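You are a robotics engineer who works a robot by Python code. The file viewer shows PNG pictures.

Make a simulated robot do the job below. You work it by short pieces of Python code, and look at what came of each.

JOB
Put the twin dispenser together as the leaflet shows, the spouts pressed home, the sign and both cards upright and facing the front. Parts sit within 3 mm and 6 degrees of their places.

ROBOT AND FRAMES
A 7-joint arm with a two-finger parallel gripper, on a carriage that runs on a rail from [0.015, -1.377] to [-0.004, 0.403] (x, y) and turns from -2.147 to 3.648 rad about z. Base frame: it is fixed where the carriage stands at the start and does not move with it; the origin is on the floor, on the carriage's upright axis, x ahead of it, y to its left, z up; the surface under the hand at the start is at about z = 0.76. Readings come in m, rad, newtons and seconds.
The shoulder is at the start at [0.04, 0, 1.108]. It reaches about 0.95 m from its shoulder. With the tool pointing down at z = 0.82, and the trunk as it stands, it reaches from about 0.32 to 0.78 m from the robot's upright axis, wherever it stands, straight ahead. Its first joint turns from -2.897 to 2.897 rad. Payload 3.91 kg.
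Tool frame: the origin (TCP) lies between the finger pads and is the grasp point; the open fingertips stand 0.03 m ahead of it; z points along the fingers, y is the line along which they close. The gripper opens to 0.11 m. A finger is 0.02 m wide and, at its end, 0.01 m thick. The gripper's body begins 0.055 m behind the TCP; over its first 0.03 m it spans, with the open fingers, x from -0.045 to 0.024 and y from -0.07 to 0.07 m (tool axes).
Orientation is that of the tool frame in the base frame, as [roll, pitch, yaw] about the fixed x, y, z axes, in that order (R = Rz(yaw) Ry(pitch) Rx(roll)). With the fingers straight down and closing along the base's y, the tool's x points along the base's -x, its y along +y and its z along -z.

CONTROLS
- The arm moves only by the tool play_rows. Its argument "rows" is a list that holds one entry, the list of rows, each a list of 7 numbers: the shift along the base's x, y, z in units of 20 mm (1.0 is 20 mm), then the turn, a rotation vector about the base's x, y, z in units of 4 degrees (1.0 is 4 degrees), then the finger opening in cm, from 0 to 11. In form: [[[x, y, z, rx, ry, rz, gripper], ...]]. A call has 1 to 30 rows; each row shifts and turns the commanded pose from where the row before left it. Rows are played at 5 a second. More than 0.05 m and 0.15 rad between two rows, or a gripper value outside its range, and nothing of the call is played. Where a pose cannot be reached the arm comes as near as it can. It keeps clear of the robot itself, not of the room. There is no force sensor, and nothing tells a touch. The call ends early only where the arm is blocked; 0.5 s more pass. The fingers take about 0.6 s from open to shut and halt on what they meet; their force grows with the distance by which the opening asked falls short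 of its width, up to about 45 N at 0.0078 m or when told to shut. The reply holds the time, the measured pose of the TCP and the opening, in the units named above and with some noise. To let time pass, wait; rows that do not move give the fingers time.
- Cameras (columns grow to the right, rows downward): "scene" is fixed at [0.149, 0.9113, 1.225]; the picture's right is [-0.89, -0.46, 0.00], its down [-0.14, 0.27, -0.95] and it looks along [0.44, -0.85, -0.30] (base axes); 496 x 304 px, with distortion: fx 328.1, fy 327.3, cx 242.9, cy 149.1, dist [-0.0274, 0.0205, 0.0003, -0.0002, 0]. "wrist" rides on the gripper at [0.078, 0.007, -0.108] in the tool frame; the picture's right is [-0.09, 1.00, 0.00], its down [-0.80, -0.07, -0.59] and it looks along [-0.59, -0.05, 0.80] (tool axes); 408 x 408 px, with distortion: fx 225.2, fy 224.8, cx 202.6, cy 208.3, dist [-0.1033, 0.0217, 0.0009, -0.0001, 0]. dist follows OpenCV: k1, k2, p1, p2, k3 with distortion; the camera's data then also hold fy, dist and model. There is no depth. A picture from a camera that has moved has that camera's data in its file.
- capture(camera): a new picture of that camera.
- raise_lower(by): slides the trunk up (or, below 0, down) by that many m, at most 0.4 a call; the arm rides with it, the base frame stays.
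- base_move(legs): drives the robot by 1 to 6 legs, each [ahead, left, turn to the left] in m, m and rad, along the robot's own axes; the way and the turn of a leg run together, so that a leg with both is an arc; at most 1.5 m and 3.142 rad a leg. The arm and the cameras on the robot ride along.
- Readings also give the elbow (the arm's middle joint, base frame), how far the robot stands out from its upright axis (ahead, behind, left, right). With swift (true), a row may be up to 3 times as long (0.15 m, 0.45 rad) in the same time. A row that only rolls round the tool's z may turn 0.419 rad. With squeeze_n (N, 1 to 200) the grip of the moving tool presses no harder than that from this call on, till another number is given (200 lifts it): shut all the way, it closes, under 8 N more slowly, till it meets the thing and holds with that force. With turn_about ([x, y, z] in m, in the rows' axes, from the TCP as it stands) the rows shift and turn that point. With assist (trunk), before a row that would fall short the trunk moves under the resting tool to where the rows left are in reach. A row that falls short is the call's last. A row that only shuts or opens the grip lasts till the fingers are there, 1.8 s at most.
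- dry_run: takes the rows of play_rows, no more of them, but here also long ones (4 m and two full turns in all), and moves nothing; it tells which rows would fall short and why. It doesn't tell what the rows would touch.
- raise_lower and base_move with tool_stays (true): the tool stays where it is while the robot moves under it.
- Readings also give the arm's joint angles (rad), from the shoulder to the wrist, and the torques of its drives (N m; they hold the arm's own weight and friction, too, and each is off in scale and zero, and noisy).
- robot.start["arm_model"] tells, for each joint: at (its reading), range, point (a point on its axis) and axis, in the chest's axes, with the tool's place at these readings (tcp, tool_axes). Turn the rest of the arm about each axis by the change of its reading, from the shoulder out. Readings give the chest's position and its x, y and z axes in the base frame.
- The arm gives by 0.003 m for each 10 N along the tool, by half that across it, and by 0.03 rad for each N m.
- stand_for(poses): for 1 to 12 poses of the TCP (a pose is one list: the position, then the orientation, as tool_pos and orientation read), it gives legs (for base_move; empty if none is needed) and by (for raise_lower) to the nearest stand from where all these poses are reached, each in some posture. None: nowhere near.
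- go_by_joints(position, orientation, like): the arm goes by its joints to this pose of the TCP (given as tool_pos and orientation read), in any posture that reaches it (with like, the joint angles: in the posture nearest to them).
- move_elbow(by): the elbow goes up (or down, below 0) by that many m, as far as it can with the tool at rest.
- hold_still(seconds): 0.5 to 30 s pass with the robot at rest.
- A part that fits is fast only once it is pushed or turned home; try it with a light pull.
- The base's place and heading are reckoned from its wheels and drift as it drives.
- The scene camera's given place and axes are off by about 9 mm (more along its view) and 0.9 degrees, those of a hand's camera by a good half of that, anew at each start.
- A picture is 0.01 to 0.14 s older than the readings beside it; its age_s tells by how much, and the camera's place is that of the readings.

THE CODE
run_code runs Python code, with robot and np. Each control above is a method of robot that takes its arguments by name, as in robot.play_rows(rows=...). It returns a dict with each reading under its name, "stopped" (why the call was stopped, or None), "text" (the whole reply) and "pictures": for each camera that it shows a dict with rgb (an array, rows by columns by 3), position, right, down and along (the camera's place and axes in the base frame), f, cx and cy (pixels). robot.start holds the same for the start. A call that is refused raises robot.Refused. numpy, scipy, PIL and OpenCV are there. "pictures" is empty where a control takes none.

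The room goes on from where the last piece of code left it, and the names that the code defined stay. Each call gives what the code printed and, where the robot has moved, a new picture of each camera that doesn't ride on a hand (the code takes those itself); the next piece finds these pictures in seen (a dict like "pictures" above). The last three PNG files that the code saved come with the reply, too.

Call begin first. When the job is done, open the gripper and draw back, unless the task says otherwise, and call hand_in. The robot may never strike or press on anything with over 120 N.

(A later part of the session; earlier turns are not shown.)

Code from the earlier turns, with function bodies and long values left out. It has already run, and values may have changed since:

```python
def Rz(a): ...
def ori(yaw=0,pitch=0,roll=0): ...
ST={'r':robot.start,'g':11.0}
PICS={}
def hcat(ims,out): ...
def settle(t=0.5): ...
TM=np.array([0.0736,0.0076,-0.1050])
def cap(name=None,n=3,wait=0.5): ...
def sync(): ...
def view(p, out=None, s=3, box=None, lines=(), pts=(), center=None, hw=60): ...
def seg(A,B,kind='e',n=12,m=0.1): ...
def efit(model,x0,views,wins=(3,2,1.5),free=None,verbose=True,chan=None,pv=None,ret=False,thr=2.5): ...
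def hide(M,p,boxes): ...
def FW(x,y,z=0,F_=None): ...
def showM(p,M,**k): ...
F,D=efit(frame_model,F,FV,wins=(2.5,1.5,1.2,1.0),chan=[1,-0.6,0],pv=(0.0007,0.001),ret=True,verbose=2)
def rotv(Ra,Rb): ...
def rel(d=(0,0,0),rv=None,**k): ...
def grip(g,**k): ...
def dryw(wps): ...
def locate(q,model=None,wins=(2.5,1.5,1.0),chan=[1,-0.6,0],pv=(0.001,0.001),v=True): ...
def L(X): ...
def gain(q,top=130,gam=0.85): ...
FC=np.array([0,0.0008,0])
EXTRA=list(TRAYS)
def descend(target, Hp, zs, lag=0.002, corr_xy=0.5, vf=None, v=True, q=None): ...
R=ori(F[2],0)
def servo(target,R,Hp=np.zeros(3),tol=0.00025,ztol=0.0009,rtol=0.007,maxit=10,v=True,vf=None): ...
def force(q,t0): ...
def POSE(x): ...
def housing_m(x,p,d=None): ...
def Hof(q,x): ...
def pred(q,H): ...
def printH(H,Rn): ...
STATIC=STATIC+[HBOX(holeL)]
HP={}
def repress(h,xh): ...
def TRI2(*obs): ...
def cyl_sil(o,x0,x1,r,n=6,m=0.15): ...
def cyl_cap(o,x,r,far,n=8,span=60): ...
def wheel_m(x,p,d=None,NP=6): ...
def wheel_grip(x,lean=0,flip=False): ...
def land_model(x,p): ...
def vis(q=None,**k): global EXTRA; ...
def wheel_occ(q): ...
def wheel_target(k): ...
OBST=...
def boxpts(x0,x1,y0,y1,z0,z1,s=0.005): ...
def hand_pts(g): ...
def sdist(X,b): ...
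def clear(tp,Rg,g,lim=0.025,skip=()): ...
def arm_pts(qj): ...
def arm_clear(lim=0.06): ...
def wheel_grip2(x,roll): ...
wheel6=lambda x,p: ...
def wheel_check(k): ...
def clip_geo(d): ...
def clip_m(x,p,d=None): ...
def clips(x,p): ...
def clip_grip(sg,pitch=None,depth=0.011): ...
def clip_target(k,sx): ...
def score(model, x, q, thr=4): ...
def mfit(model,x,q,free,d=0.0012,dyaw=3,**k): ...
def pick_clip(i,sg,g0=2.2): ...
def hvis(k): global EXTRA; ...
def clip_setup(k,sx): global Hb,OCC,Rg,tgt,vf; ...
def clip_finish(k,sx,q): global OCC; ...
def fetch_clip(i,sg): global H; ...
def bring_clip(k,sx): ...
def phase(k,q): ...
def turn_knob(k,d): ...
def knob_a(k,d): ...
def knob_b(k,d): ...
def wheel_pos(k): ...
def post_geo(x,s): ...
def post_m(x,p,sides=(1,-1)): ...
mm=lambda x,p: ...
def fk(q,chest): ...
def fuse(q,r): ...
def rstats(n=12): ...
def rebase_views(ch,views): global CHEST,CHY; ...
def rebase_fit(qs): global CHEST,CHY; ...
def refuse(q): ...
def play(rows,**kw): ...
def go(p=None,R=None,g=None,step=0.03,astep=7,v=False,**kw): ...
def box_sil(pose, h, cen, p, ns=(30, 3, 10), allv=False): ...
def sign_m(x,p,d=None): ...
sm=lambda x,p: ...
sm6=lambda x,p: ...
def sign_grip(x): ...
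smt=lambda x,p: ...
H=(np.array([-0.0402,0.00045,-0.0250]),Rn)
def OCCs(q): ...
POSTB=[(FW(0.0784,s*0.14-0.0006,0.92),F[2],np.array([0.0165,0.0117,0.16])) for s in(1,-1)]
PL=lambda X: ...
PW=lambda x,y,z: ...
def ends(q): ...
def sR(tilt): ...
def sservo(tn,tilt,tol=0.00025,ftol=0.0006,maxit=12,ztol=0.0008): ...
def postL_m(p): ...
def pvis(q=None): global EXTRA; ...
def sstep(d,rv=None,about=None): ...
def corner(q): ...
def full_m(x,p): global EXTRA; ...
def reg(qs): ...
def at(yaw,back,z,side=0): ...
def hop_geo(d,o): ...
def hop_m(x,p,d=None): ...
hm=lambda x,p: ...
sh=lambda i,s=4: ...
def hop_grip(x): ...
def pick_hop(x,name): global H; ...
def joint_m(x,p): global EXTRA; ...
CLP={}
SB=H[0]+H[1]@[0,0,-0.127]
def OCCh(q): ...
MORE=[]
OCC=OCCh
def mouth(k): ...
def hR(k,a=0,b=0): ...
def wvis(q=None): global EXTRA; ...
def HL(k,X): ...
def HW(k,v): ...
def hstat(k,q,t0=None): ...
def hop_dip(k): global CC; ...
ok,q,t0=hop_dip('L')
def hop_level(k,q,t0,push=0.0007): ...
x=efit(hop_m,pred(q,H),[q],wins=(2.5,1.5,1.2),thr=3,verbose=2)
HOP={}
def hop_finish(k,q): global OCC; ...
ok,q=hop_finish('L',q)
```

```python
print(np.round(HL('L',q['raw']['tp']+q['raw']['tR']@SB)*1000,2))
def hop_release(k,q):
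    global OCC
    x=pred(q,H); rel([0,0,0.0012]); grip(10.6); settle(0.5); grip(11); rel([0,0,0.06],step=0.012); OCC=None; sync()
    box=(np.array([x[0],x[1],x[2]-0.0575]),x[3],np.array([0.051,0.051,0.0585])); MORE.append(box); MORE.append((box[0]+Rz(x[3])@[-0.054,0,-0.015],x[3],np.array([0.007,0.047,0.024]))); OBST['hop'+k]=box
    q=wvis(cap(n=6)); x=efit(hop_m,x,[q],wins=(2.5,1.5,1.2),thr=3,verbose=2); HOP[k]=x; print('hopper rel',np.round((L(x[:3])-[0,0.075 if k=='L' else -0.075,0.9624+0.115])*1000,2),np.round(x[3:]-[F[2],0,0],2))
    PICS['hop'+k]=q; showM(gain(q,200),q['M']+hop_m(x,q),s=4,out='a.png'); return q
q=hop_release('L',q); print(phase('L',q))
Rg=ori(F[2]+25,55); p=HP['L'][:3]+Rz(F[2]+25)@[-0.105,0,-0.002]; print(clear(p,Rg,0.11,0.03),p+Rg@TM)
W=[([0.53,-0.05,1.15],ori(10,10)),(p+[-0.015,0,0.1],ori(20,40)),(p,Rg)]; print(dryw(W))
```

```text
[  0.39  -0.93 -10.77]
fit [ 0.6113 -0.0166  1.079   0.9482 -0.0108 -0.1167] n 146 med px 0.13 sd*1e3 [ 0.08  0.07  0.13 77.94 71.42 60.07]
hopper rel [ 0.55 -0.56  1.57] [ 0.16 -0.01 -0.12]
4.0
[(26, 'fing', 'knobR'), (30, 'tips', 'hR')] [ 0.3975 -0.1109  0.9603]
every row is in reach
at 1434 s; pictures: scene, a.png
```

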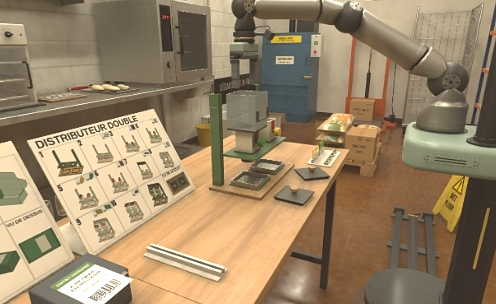

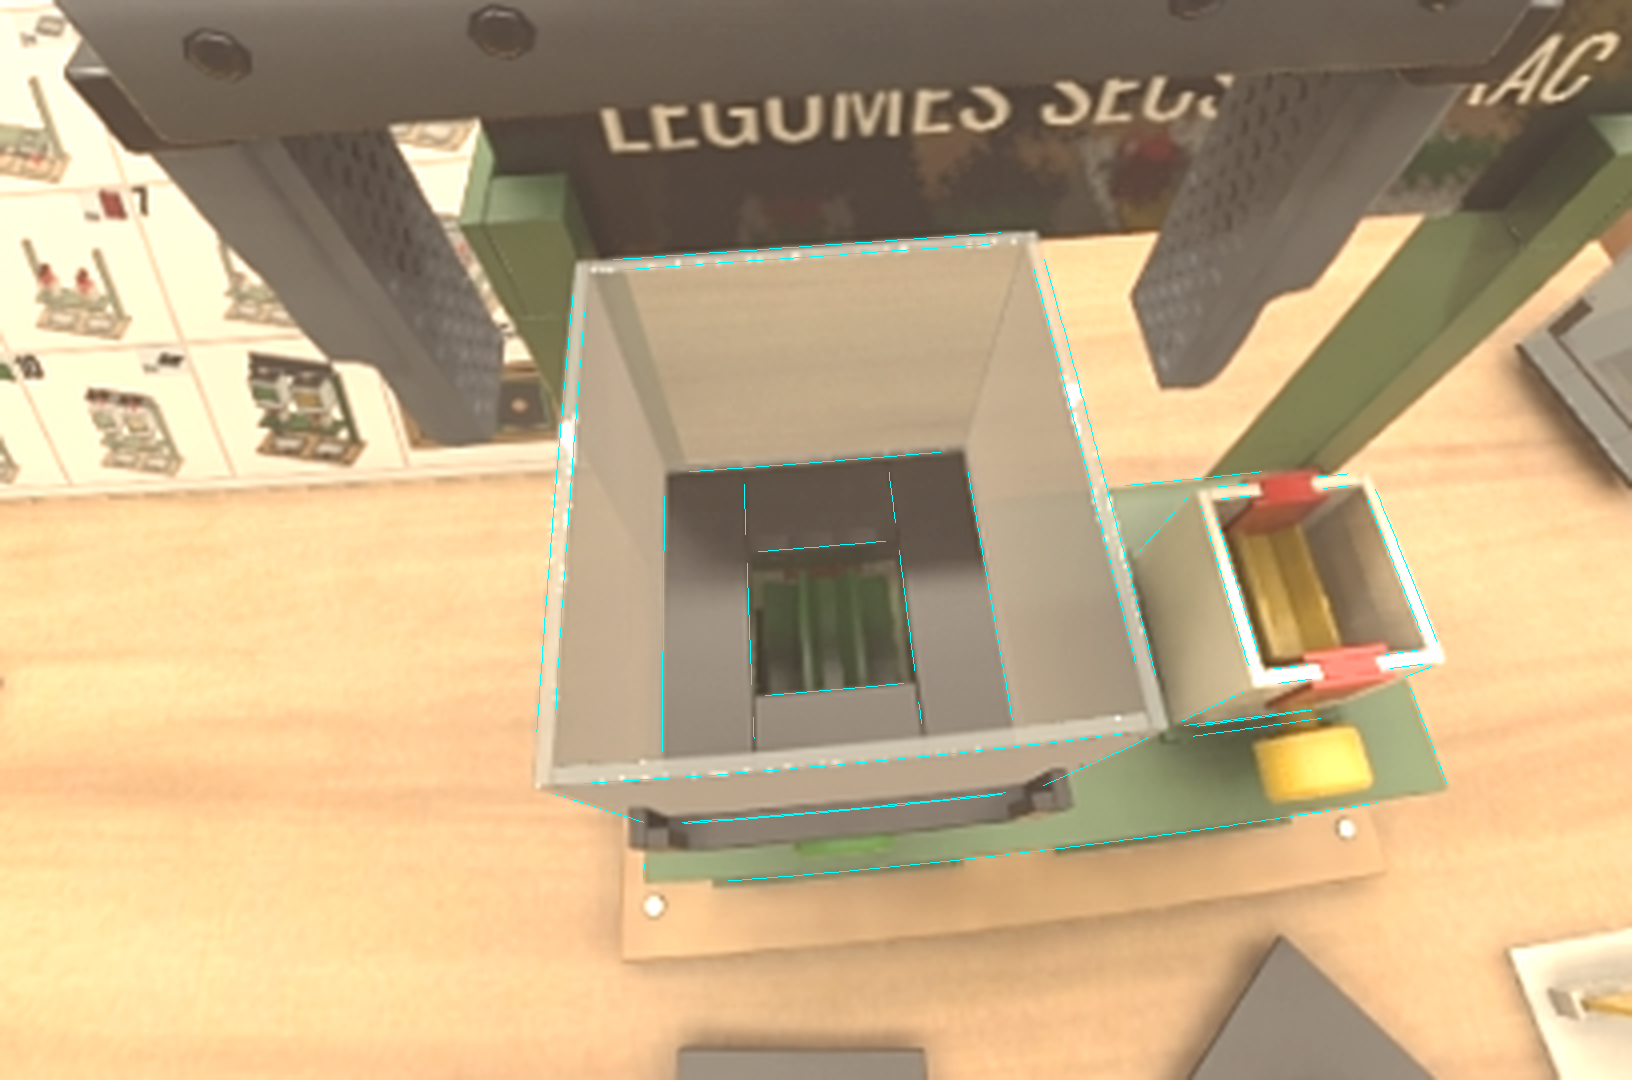

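```python
for p_,R_ in W[:2]: go(p_,R_)
sync(); go(p,Rg,step=0.015); q=cap('jointL',n=8); print(arm_clear())
view(gain(q,200),s=12,center=HP['L'][:3]+[-0.03,0,0],hw=(65,45),out='a.png'); showM(gain(q,200),hop_m(HOP['L'],q)+housing_m(HP['L'],q),s=4,out='b.png')
```

```text
[]
at 1439 s; pictures: scene, a.png, b.png
```

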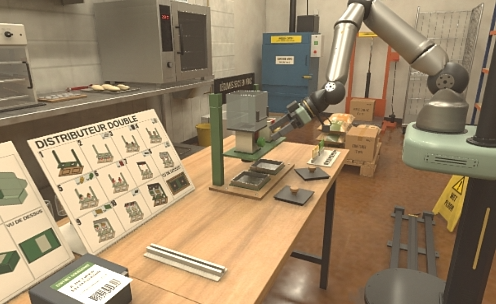

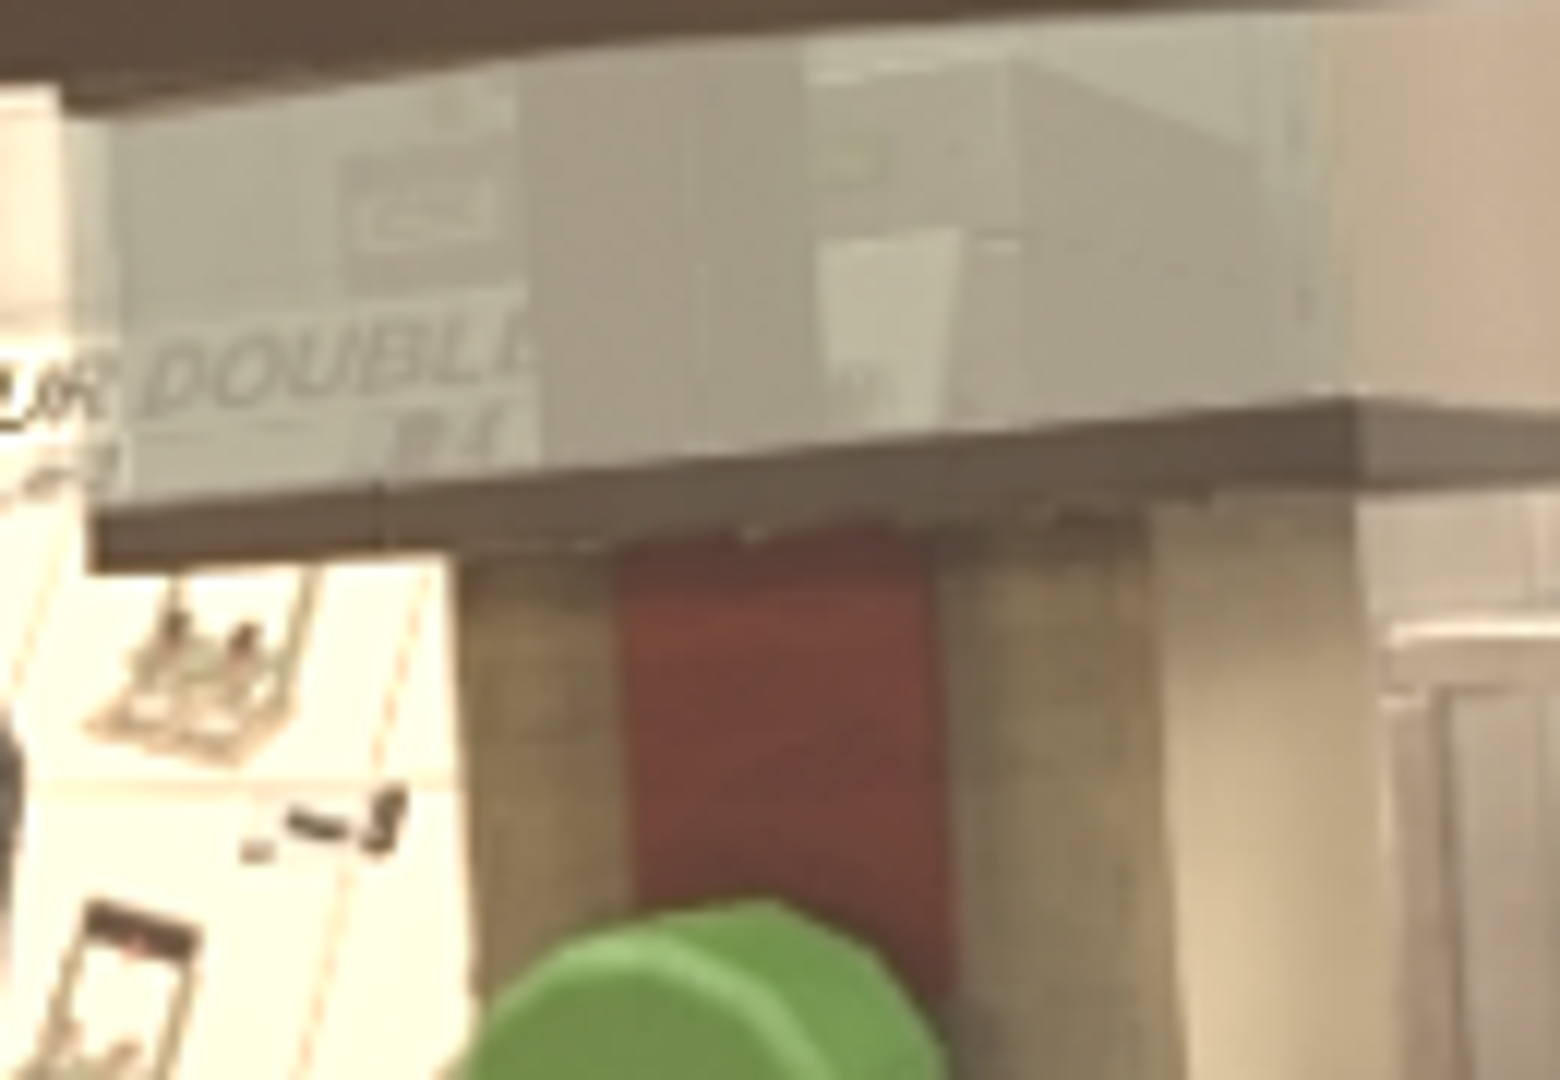

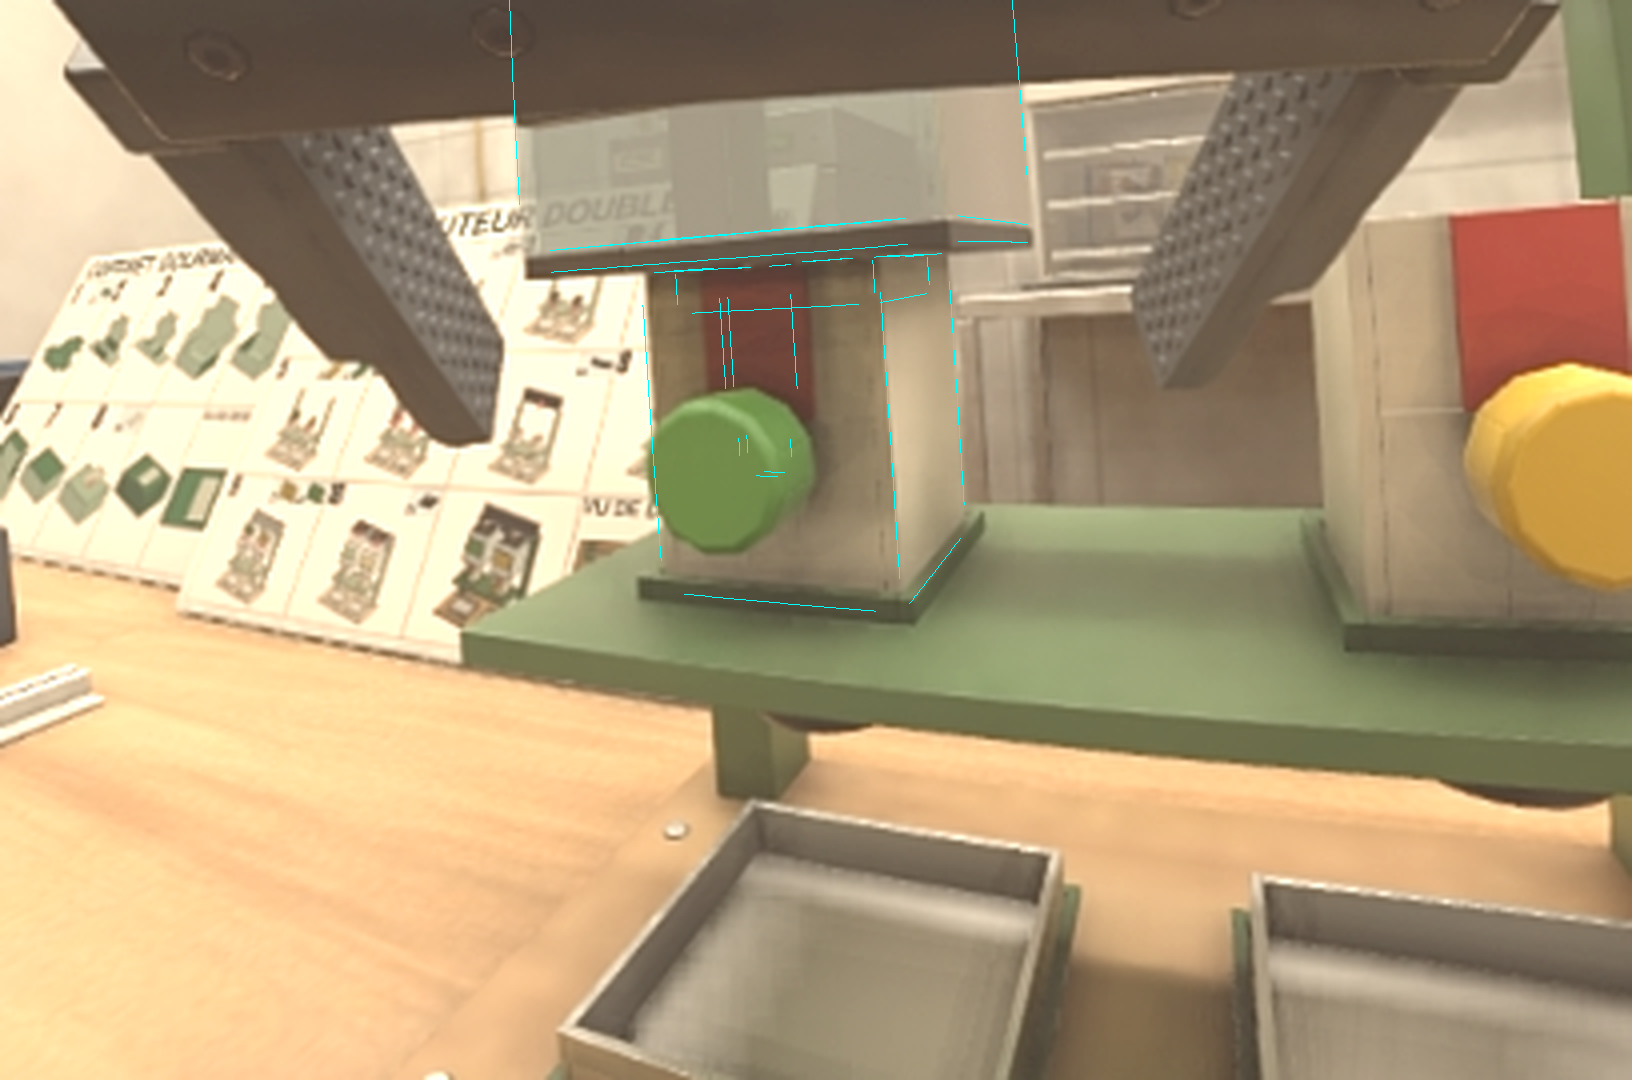

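```python
go(p+[-0.015,0,0.1],ori(20,40)); go([0.52,-0.15,1.12],ori(0,10)); go([0.62,-0.42,1.03],ori(-40,0)); sync()
go([0.72,-0.49,0.98],ori(-76.7,0)); q=cap('h2a',n=5)
x=mfit(hop_m,[0.743,-0.514,0.8872,-76.7,0,0],q,[0,1,3],thr=3); x=efit(hop_m,x,[q],free=[0,1,2,3],wins=(2.5,1.5,1.2),thr=3); HX2=x
tp,Rg=hop_grip(x); print(dryw([(tp+[0,0,0.09],Rg),(tp,Rg),(tp+[0,0,0.05],Rg)])); showM(gain(q,200),hop_m(x,q),s=3,out='a.png')
```

```text
fit [  0.7429  -0.5153   0.8874 -77.0258   0.       0.    ] n 145 med px 0.18 
every row is in reach
at 1447 s; pictures: scene, a.png
```

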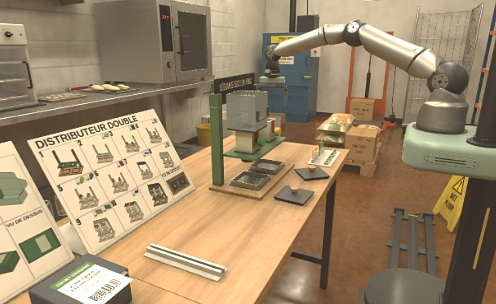

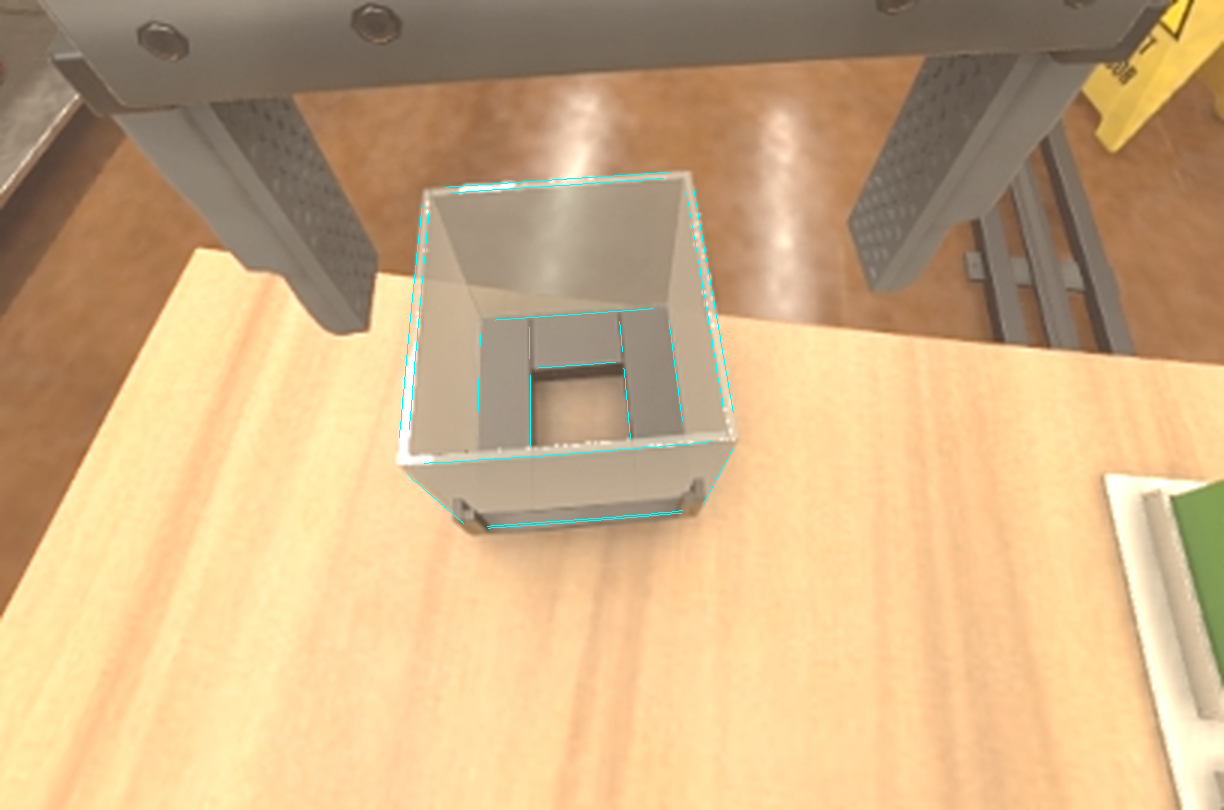

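```python
q=pick_hop(HX2,'hop2'); print(q['q'])
```

```text
[]
[]
[]
every row is in reach
[  0.7425  -0.5153   0.8871 -76.7573] e [-0.8 -0.4  0.6] [-0.02 -0.18  0.47]
[  0.7431  -0.5152   0.8876 -76.8392] e [ 0.1  0.1 -7.4] [-0.02 -0.16 -0.07]
[  0.7425  -0.5149   0.8869 -76.7934] e [  0.2  -0.7 -48.3] [ 0.01 -0.17 -0.12]
[  0.7432  -0.5148   0.8871 -76.8033] e [ 0.4 -0.4  1.6] [ 0.04 -0.19 -0.1 ]
[  0.7431  -0.5149   0.8872 -76.8338] e [-0.   0.4  0.5] [-0.   -0.14 -0.11]
H [  8.39   0.87 -10.54] rot [-0.13 -0.03  0.11]
grip 0.0996
fit [  0.743   -0.515    0.8872 -76.8457   0.1715  -0.1422] n 94 med px 0.12 
H [  8.33   0.69 -10.51] rot [0.03 0.14 0.12]
0.0996 [ 0.2321 -0.3156 -2.4368]
fit [  0.7438  -0.5152   0.9387 -76.7957   0.0097  -0.1012] n 98 med px 0.13 sd*1e3 [ 0.08  0.05  0.11 60.23 53.11 60.3 ]
H [  8.36   0.74 -10.51] rot [0.05 0.02 0.12]
[0.414, 1.258, 0.536, 0.66, -0.529, 1.309, 1.255]
at 1460 s; pictures: scene, a.png
```

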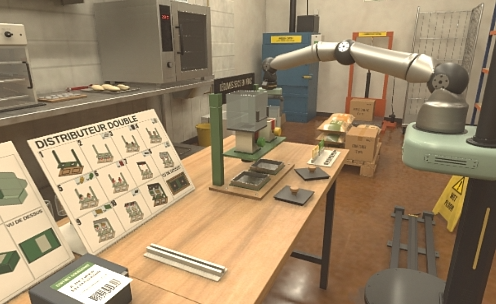

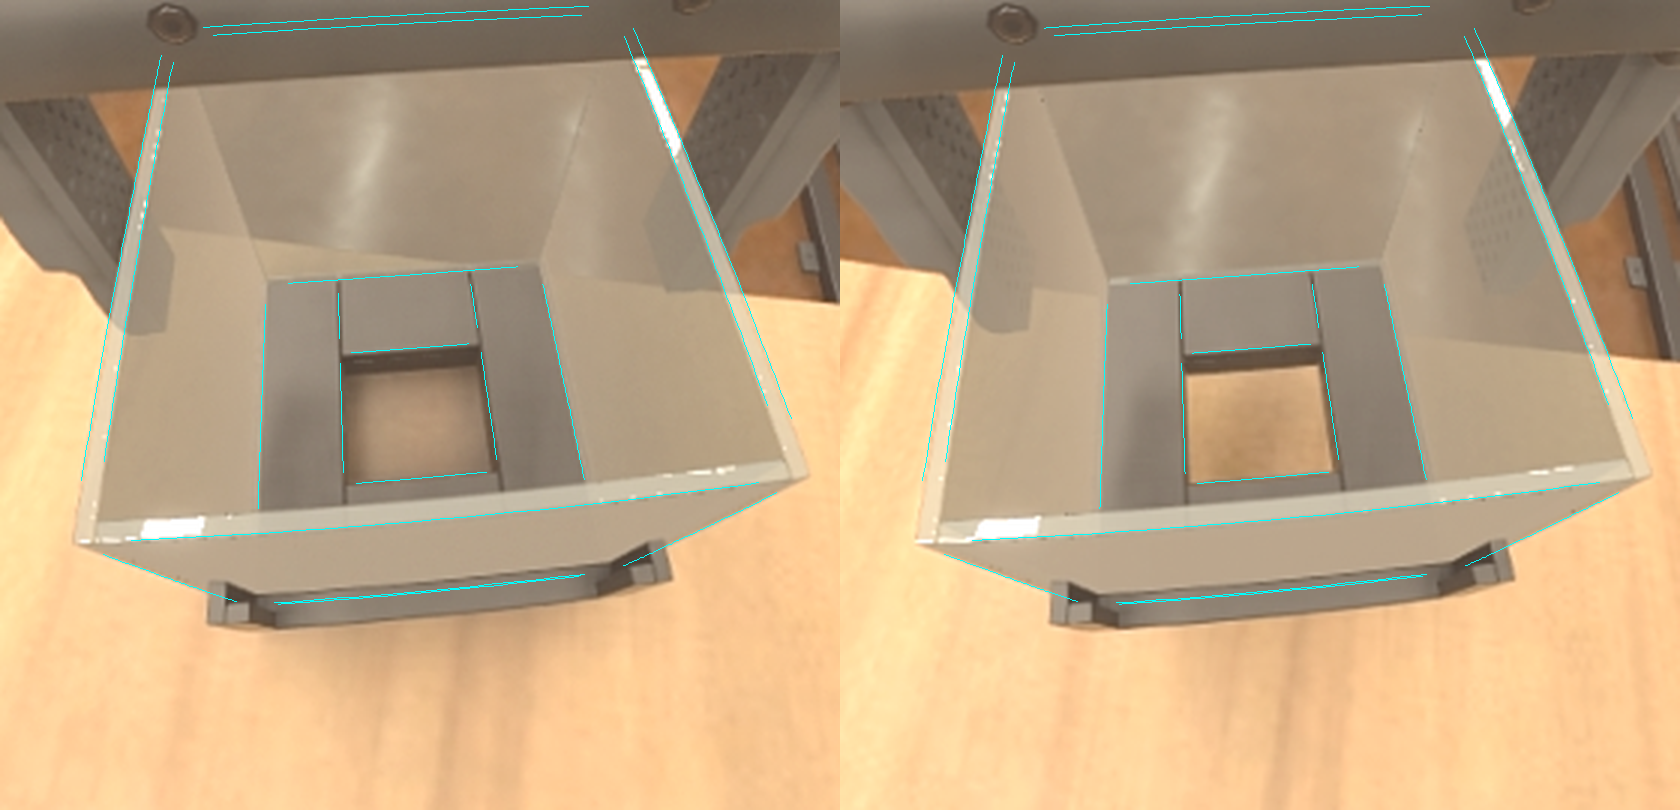

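```python
SB=H[0]+H[1]@[0,0,-0.127]; OCC=OCCh
def mouth(k):
    c,Rr=POSE(HP[k]); return c+Rr@[(CLP[k,1][0]+CLP[k,-1][0])/2,0,0.001]
def wvis(q=None):
    global EXTRA
    q=q or cap(); ob0=(OCC(q) if OCC else []); ob=ob0+MORE; EXTRA=STATIC+POSTB+[OBST['sign']]+ob; q.pop('_hm',None)
    M=land_model(F,q)+hide([seg(FW(F[10],s*F[12],F[9]),FW(F[10]+0.012,s*F[12],F[9]),'c',n=6,m=0.2) for s in(1,-1)],q,[(b[0],b[1],b[2]-0.002) for b in ob])
    for k_ in HOP: M+=hide(hop_m(HOP[k_],q),q,ob0)
    r=locate(q,model=lambda x,p:M,v=False,wins=(2.5,1.5,1),pv=(0.0008,0.001)); r['raw']=q; r['M']=M; return r
k='R'; Rg=hR(k); tp=mouth(k)+[0,0,0.03]-Rg@SB; print(tp)
W=[([0.70,-0.48,0.97],ST['R']),([0.6,-0.42,1.08],ori(-30,0)),([0.59,-0.36,1.125],Rg),([0.6,-0.19,1.125],Rg),(tp,Rg)]; print(dryw(W))
for p_,R_ in W: go(p_,R_)
sync(); go(tp,Rg); go(tp-[0,0,0.02],Rg,step=0.01); q=wvis(cap(n=6))
print(np.round((q['tp']+q['tR']@SB-mouth(k))*1000,2),np.round((q['raw']['tp']+q['raw']['tR']@SB-mouth(k))*1000,2))
x=efit(hop_m,pred(q,H),[q],wins=(2.5,1.5,1.2),thr=3,verbose=2); printH(Hof(q,x),H[1])
showM(gain(q,200),q['M'],s=4,out='a.png')
```

```text
[ 0.621  -0.167   1.1099]
every row is in reach
[ 0.6  -2.06 11.09] [ 0.87 -1.81  9.74]
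fit [ 0.6131 -0.1683  1.1013  0.1004  0.039  -0.0404] n 92 med px 0.15 sd*1e3 [ 0.06  0.08  0.11 62.49 54.85 62.06]
H [  8.34   0.65 -10.28] rot [-0.04  0.08 -0.07]
at 1469 s; pictures: scene, a.png
```

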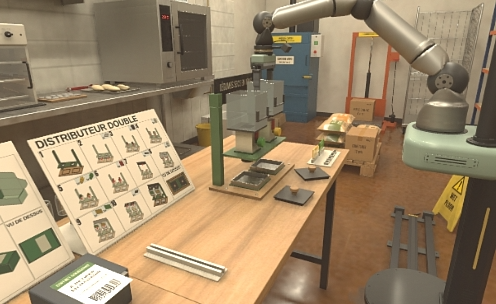

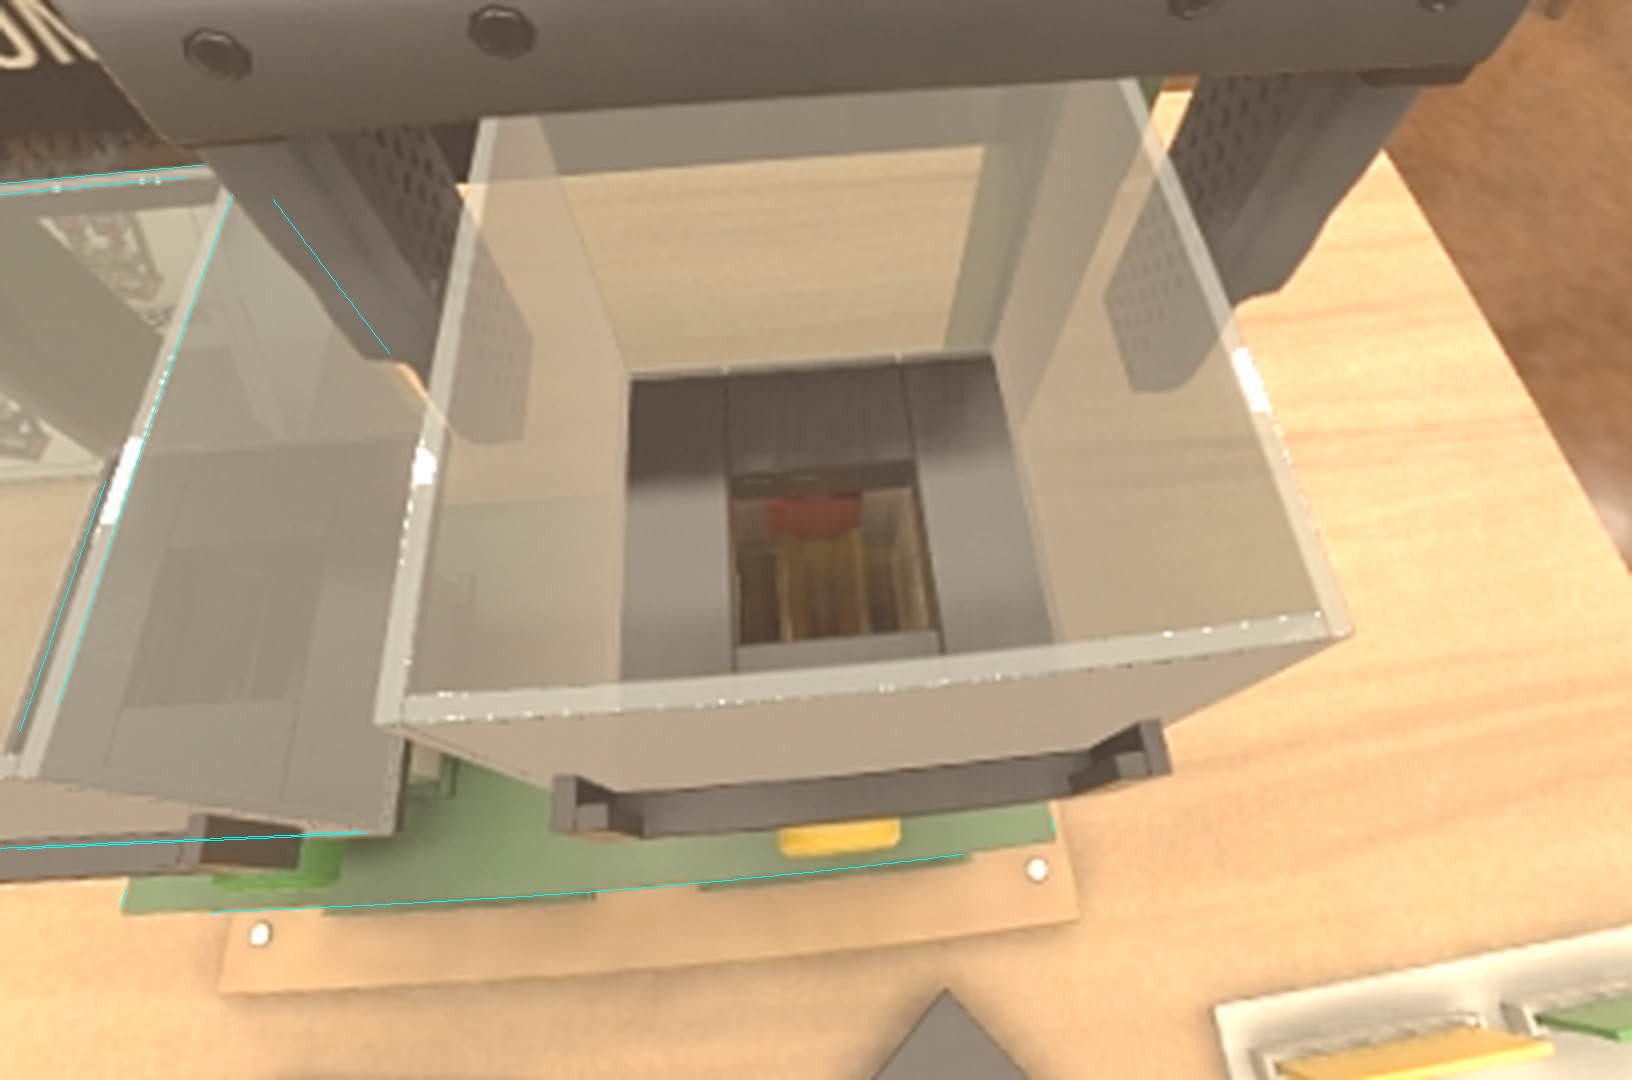

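```python
HOP['L'][2]=1.0782
ok,q,t0=hop_dip('R'); print(ok,np.round(HL('R',q['raw']['tp']+q['raw']['tR']@CC)*1000+[23,25.5,0],2))
if ok:
    ok,q=hop_level('R',q,t0,push=0.0009); print(ok)
    x=efit(hop_m,pred(q,H),[q],wins=(2.5,1.5,1.2),thr=3,verbose=2); printH(Hof(q,x),H[1])
if ok: ok,q=descend(mouth('R'),SB,mouth('R')[2]+np.array([-0.004,-0.006,-0.009]),q=q,vf=wvis,lag=0.0015); hstat('R',q,t0)
showM(gain(q,200),q['M'],s=4,out='a.png')
```

```text
servo 0 [-0.08  1.98 -4.23] [ 0.26  0.   -0.17]
  servo 1 [-0.15 -0.28 -0.47] [ 0.24 -0.02 -0.18]
C [1.35 1.48 1.97] SB [1.09 1.5  5.23] rot [-0.24  0.02  0.18] F [-0. -0. -0.]
  down to 0.9634 at [ 0.37  0.21 -0.57] lag -0.6 rot [-0.22  0.03  0.14] tq [  1.55 -21.92  -8.6 ]
  down to 0.9622 at [-0.37 -0.02 -1.54] lag -0.3 rot [-0.19 -0.01  0.16] tq [  1.34 -21.57  -8.96]
  down to 0.9610 at [-0.07 -0.1  -2.42] lag -0.0 rot [-0.23  0.06  0.13] tq [  1.6  -21.81  -9.02]
C [ 1.13  1.1  -2.42] SB [0.9  1.1  0.84] rot [-0.23  0.06  0.13] F [-1.2  0.1  0.5]
True [ 0.59  1.13 -2.91]
C [-0.19 -0.51 -3.18] SB [-0.42 -0.51  0.08] rot [-0.18  0.1   0.13] F [-1.2 -0.3  1. ]
C [-0.89 -0.69 -1.87] SB [-1.16 -0.67  1.46] rot [-0.07  0.05  0.2 ] F [-1.1  0.1  0.3]
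C [-1.16 -1.17 -2.79] SB [-1.38 -1.09 -0.25] rot [-0.06 -0.08  0.27] F [0.  0.4 0.3]
C [-1.67 -0.71 -2.62] SB [-1.84 -0.62 -0.95] rot [-0.06 -0.01  0.26] F [ 0.4  1.  -0.9]
C [-0.41 -1.57 -2.75] SB [-0.55 -1.46 -1.67] rot [-0.   -0.18  0.27] F [ 1.4  1.2 -1.4]
C [-1.35 -0.92 -2.16] SB [-1.51 -0.78 -1.71] rot [-0.14 -0.22  0.36] F [ 1.4  1.3 -1.8]
C [-0.67 -0.95 -1.95] SB [-0.83 -0.81 -1.96] rot [-0.22 -0.24  0.35] F [ 1.6  1.5 -2.2]
True
fit [ 0.6113 -0.1668  1.0882  0.6116 -0.1425 -0.1665] n 92 med px 0.15 sd*1e3 [ 0.06  0.08  0.12 62.62 54.6  62.97]
H [  8.33   0.62 -10.3 ] rot [-0.06  0.1  -0.09]
  down to 0.9594 at [-0.84 -0.78 -4.46] lag -0.5 rot [-0.27 -0.22  0.33] tq [  1.77 -23.37  -8.97]
  down to 0.9574 at [-0.71 -0.66 -6.65] lag -0.6 rot [-0.36 -0.22  0.35] tq [  1.95 -23.12  -8.67]
  down to 0.9544 at [-0.52 -0.67 -9.42] lag -0.4 rot [-0.35 -0.22  0.36] tq [  1.57 -23.69  -8.67]
C [-0.36 -0.81 -9.35] SB [-0.52 -0.67 -9.42] rot [-0.35 -0.22  0.36] F [ 1.7  1.3 -2.6]
at 1486 s; pictures: scene, a.png
```

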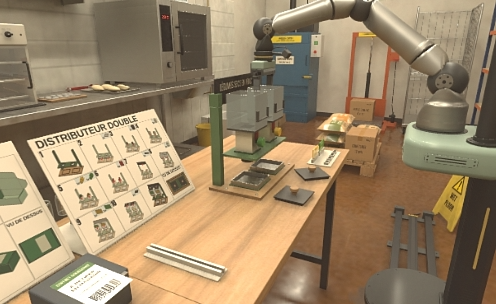

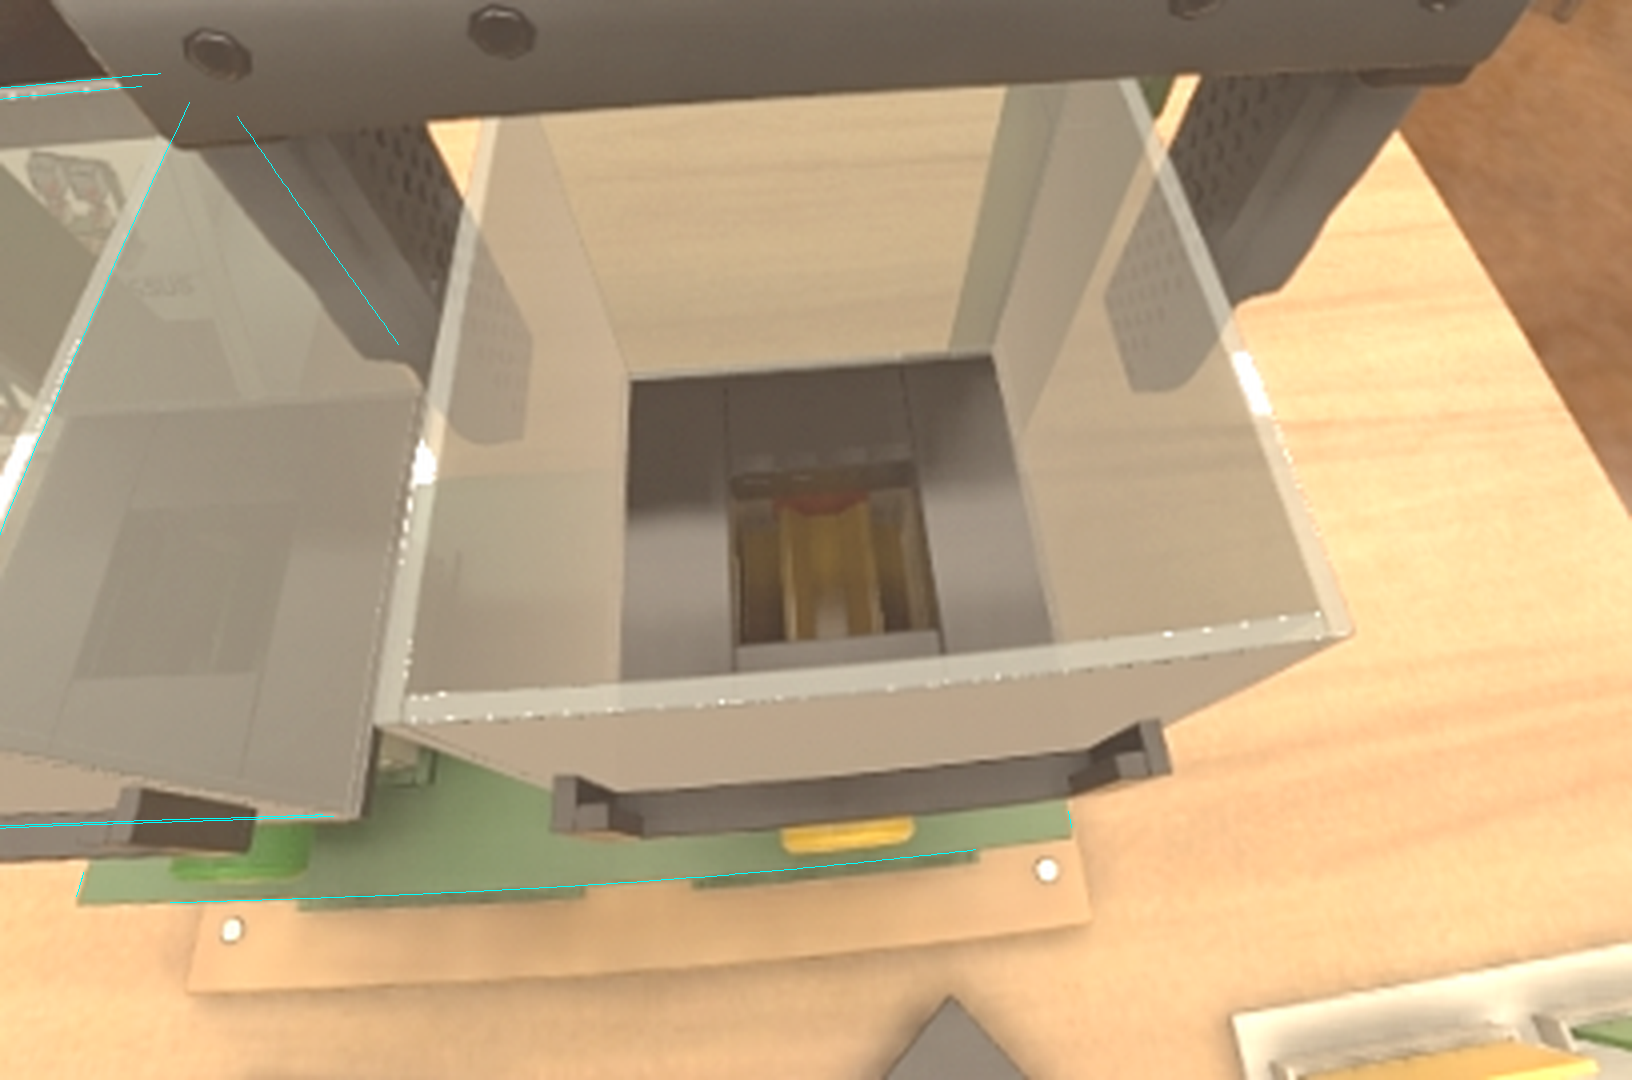

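```python
t0=q['tq']; ok,q=descend(mouth('R')+[0.0003,0.0003,0],SB,mouth('R')[2]+np.array([-0.0108,-0.012,-0.0132,-0.0142]),q=q,vf=wvis,lag=0.0013); hstat('R',q,t0)
z=HL('R',q['tp']+q['tR']@SB)[2]; print(z)
if z<-0.0108:
    q=hop_release('R',q); print(phase('R',q))
```

```text
down to 0.9526 at [ -0.66  -0.98 -11.  ] lag -0.2 rot [-0.29 -0.23  0.38] tq [  1.16 -23.18  -8.3 ]
  down to 0.9514 at [ -0.42  -0.54 -10.97] lag 1.0 rot [-0.35  0.02  0.31] tq [  1.33 -22.55  -8.38]
  down to 0.9502 at [ -0.11   0.23 -11.2 ] lag 2.0 rot [-0.56  0.03  0.41] tq [  0.68 -20.98  -7.75]
C [  0.37   0.37 -10.94] SB [  0.19   0.53 -11.2 ] rot [-0.56  0.03  0.41] F [-1.9 -2.3  5.1]
-0.011204885352701033
fit [ 0.6134 -0.1653  1.0793  0.5388  0.035  -0.0749] n 158 med px 0.16 sd*1e3 [ 0.08  0.07  0.13 76.55 71.97 59.45]
hopper rel [0.55 0.7  1.86] [-0.25  0.04 -0.07]
1.5
at 1494 s; pictures: scene, a.png
```

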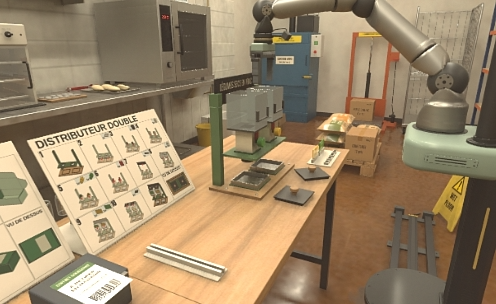

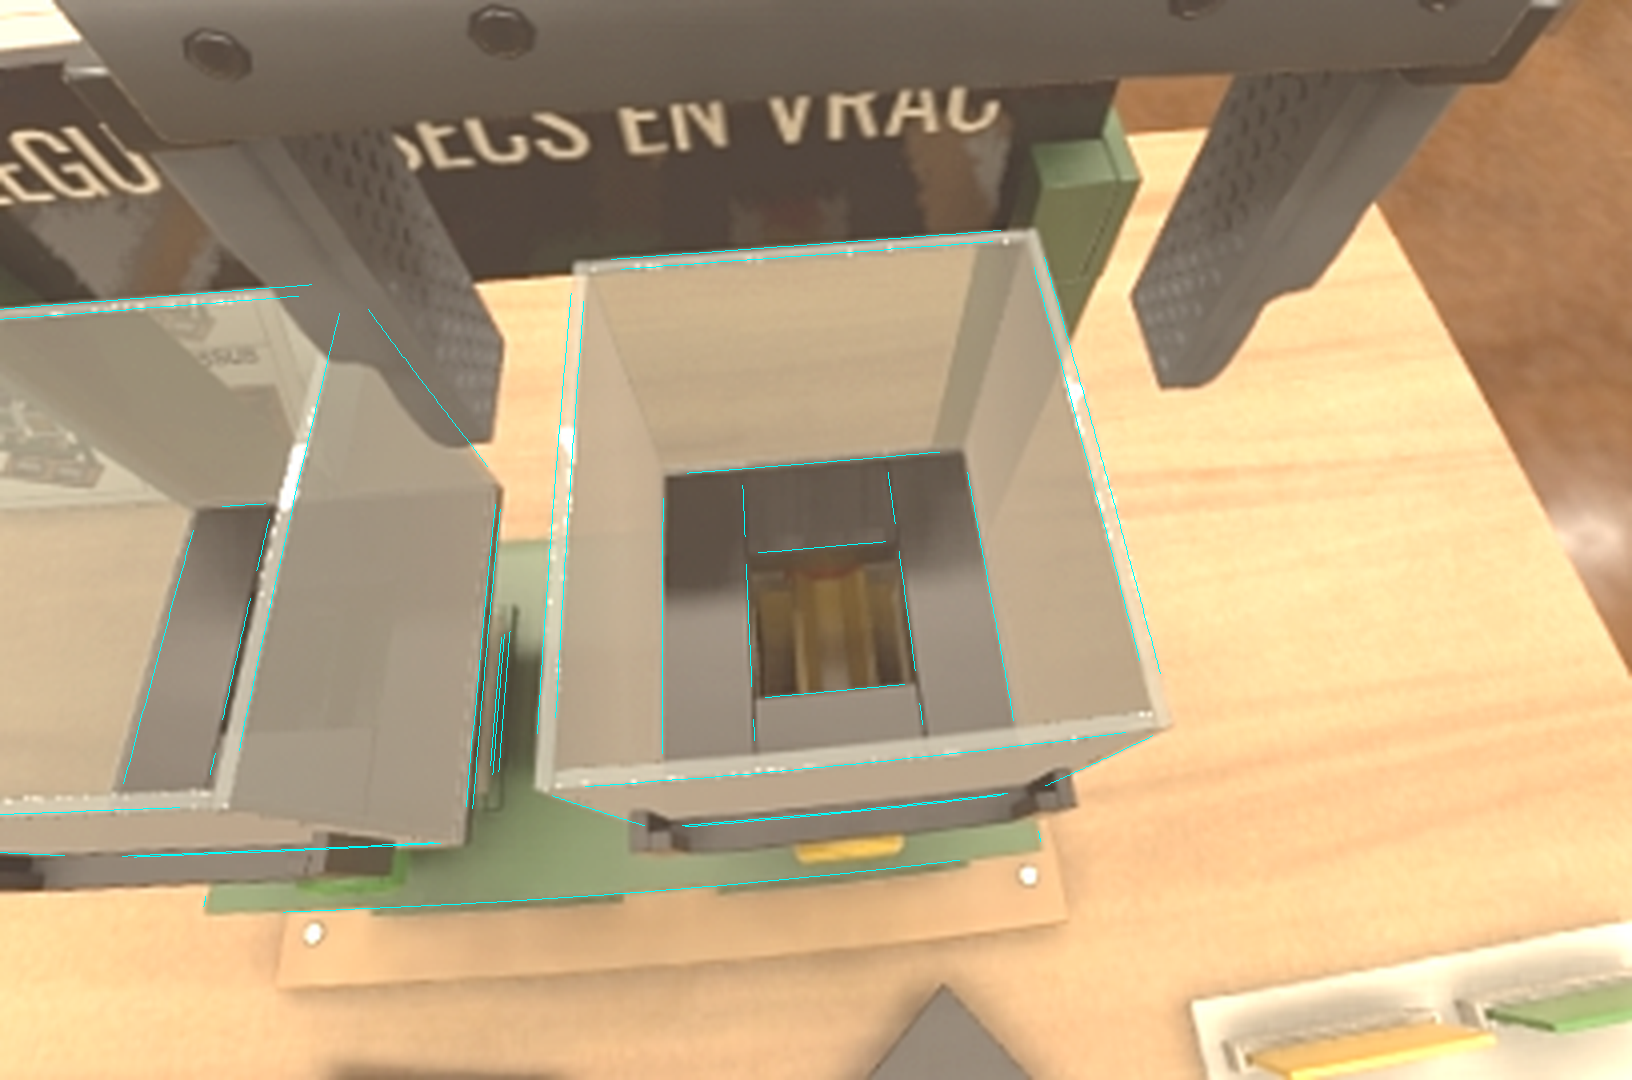

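```python
HOP['R'][2]=1.0784; HOP['L'][2]=1.0784
def hw_(k,v): return POSE(HOP[k])[0]+POSE(HOP[k])[1]@np.array(v,float)
go([0.58,-0.165,1.16],R); sync()
W=[('cR0',hw_('R',[-0.075,0,0.01]),ori(F[2],0)),('cR1',hw_('R',[-0.09,0,-0.03]),ori(F[2],25)),('cR2',hw_('R',[-0.095,0,-0.05]),ori(F[2],50)),('cR3',hw_('R',[-0.105,-0.06,-0.02]),ori(F[2]+50,10)),('cR4',hw_('R',[-0.03,-0.085,0.0]),ori(F[2]+90,0))]
for n,p,Rg in W: print(n,np.round(p,3),clear(p,Rg,0.11,0.025))
print(dryw([(p,Rg) for n,p,Rg in W]))
```

```text
cR0 [ 0.538 -0.166  1.088] [(14, 'tips', 'hopR'), (16, 'fing', 'hopR')]
cR1 [ 0.523 -0.166  1.048] [(17, 'tips', 'hopR')]
cR2 [ 0.518 -0.166  1.028] [(14, 'tips', 'hopR')]
cR3 [ 0.509 -0.226  1.059] []
cR4 [ 0.584 -0.251  1.079] [(18, 'fing', 'postR'), (24, 'fing', 'hopR'), (24, 'tips', 'hopR')]
every row is in reach
at 1496 s; pictures: scene
```

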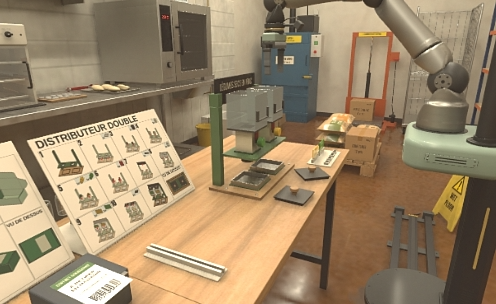

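```python
go(hw_('R',[0.012,0,0.06]),ori(HOP['R'][3],0),g=11); q=servo(hw_('R',[0.012,0,0.045])-ori(HOP['R'][3],0)@FC,ori(HOP['R'][3],0),vf=wvis,tol=0.0008,maxit=3); rel([0,0,-0.055],step=0.012); cap('cRt',n=10); rel([0,0,0.06],step=0.015)
go(hw_('R',[-0.075,0,0.06]),R)
for n,p,Rg in W[:4]: go(p,Rg,step=0.02); cap(n,n=10)
go(hw_('R',[-0.1,-0.07,0.05]),ori(60,0)); go(hw_('R',[-0.05,-0.09,0.0]),ori(F[2]+90,0),g=5); cap('cR4',n=10)
hcen=hw_('R',[-0.053,0,-0.065])
a=view(gain(PICS['cRt'],200),s=9,center=hcen,hw=(90,22)); a.save('a.png')
hcat([view(gain(PICS[n],200),s=6,center=hcen,hw=(68,55)) for n in('cR0','cR1')],'b.png'); hcat([view(gain(PICS[n],200),s=6,center=hcen,hw=(68,60)) for n in('cR3','cR4')],'c.png')
```

```text
servo 0 [  1.39  -0.34 -15.61] [0.29 0.24 0.19]
  servo 2 [0.06 0.08 0.42] [-0.15  0.05  0.13]
at 1515 s; pictures: scene, a.png, b.png, c.png
```

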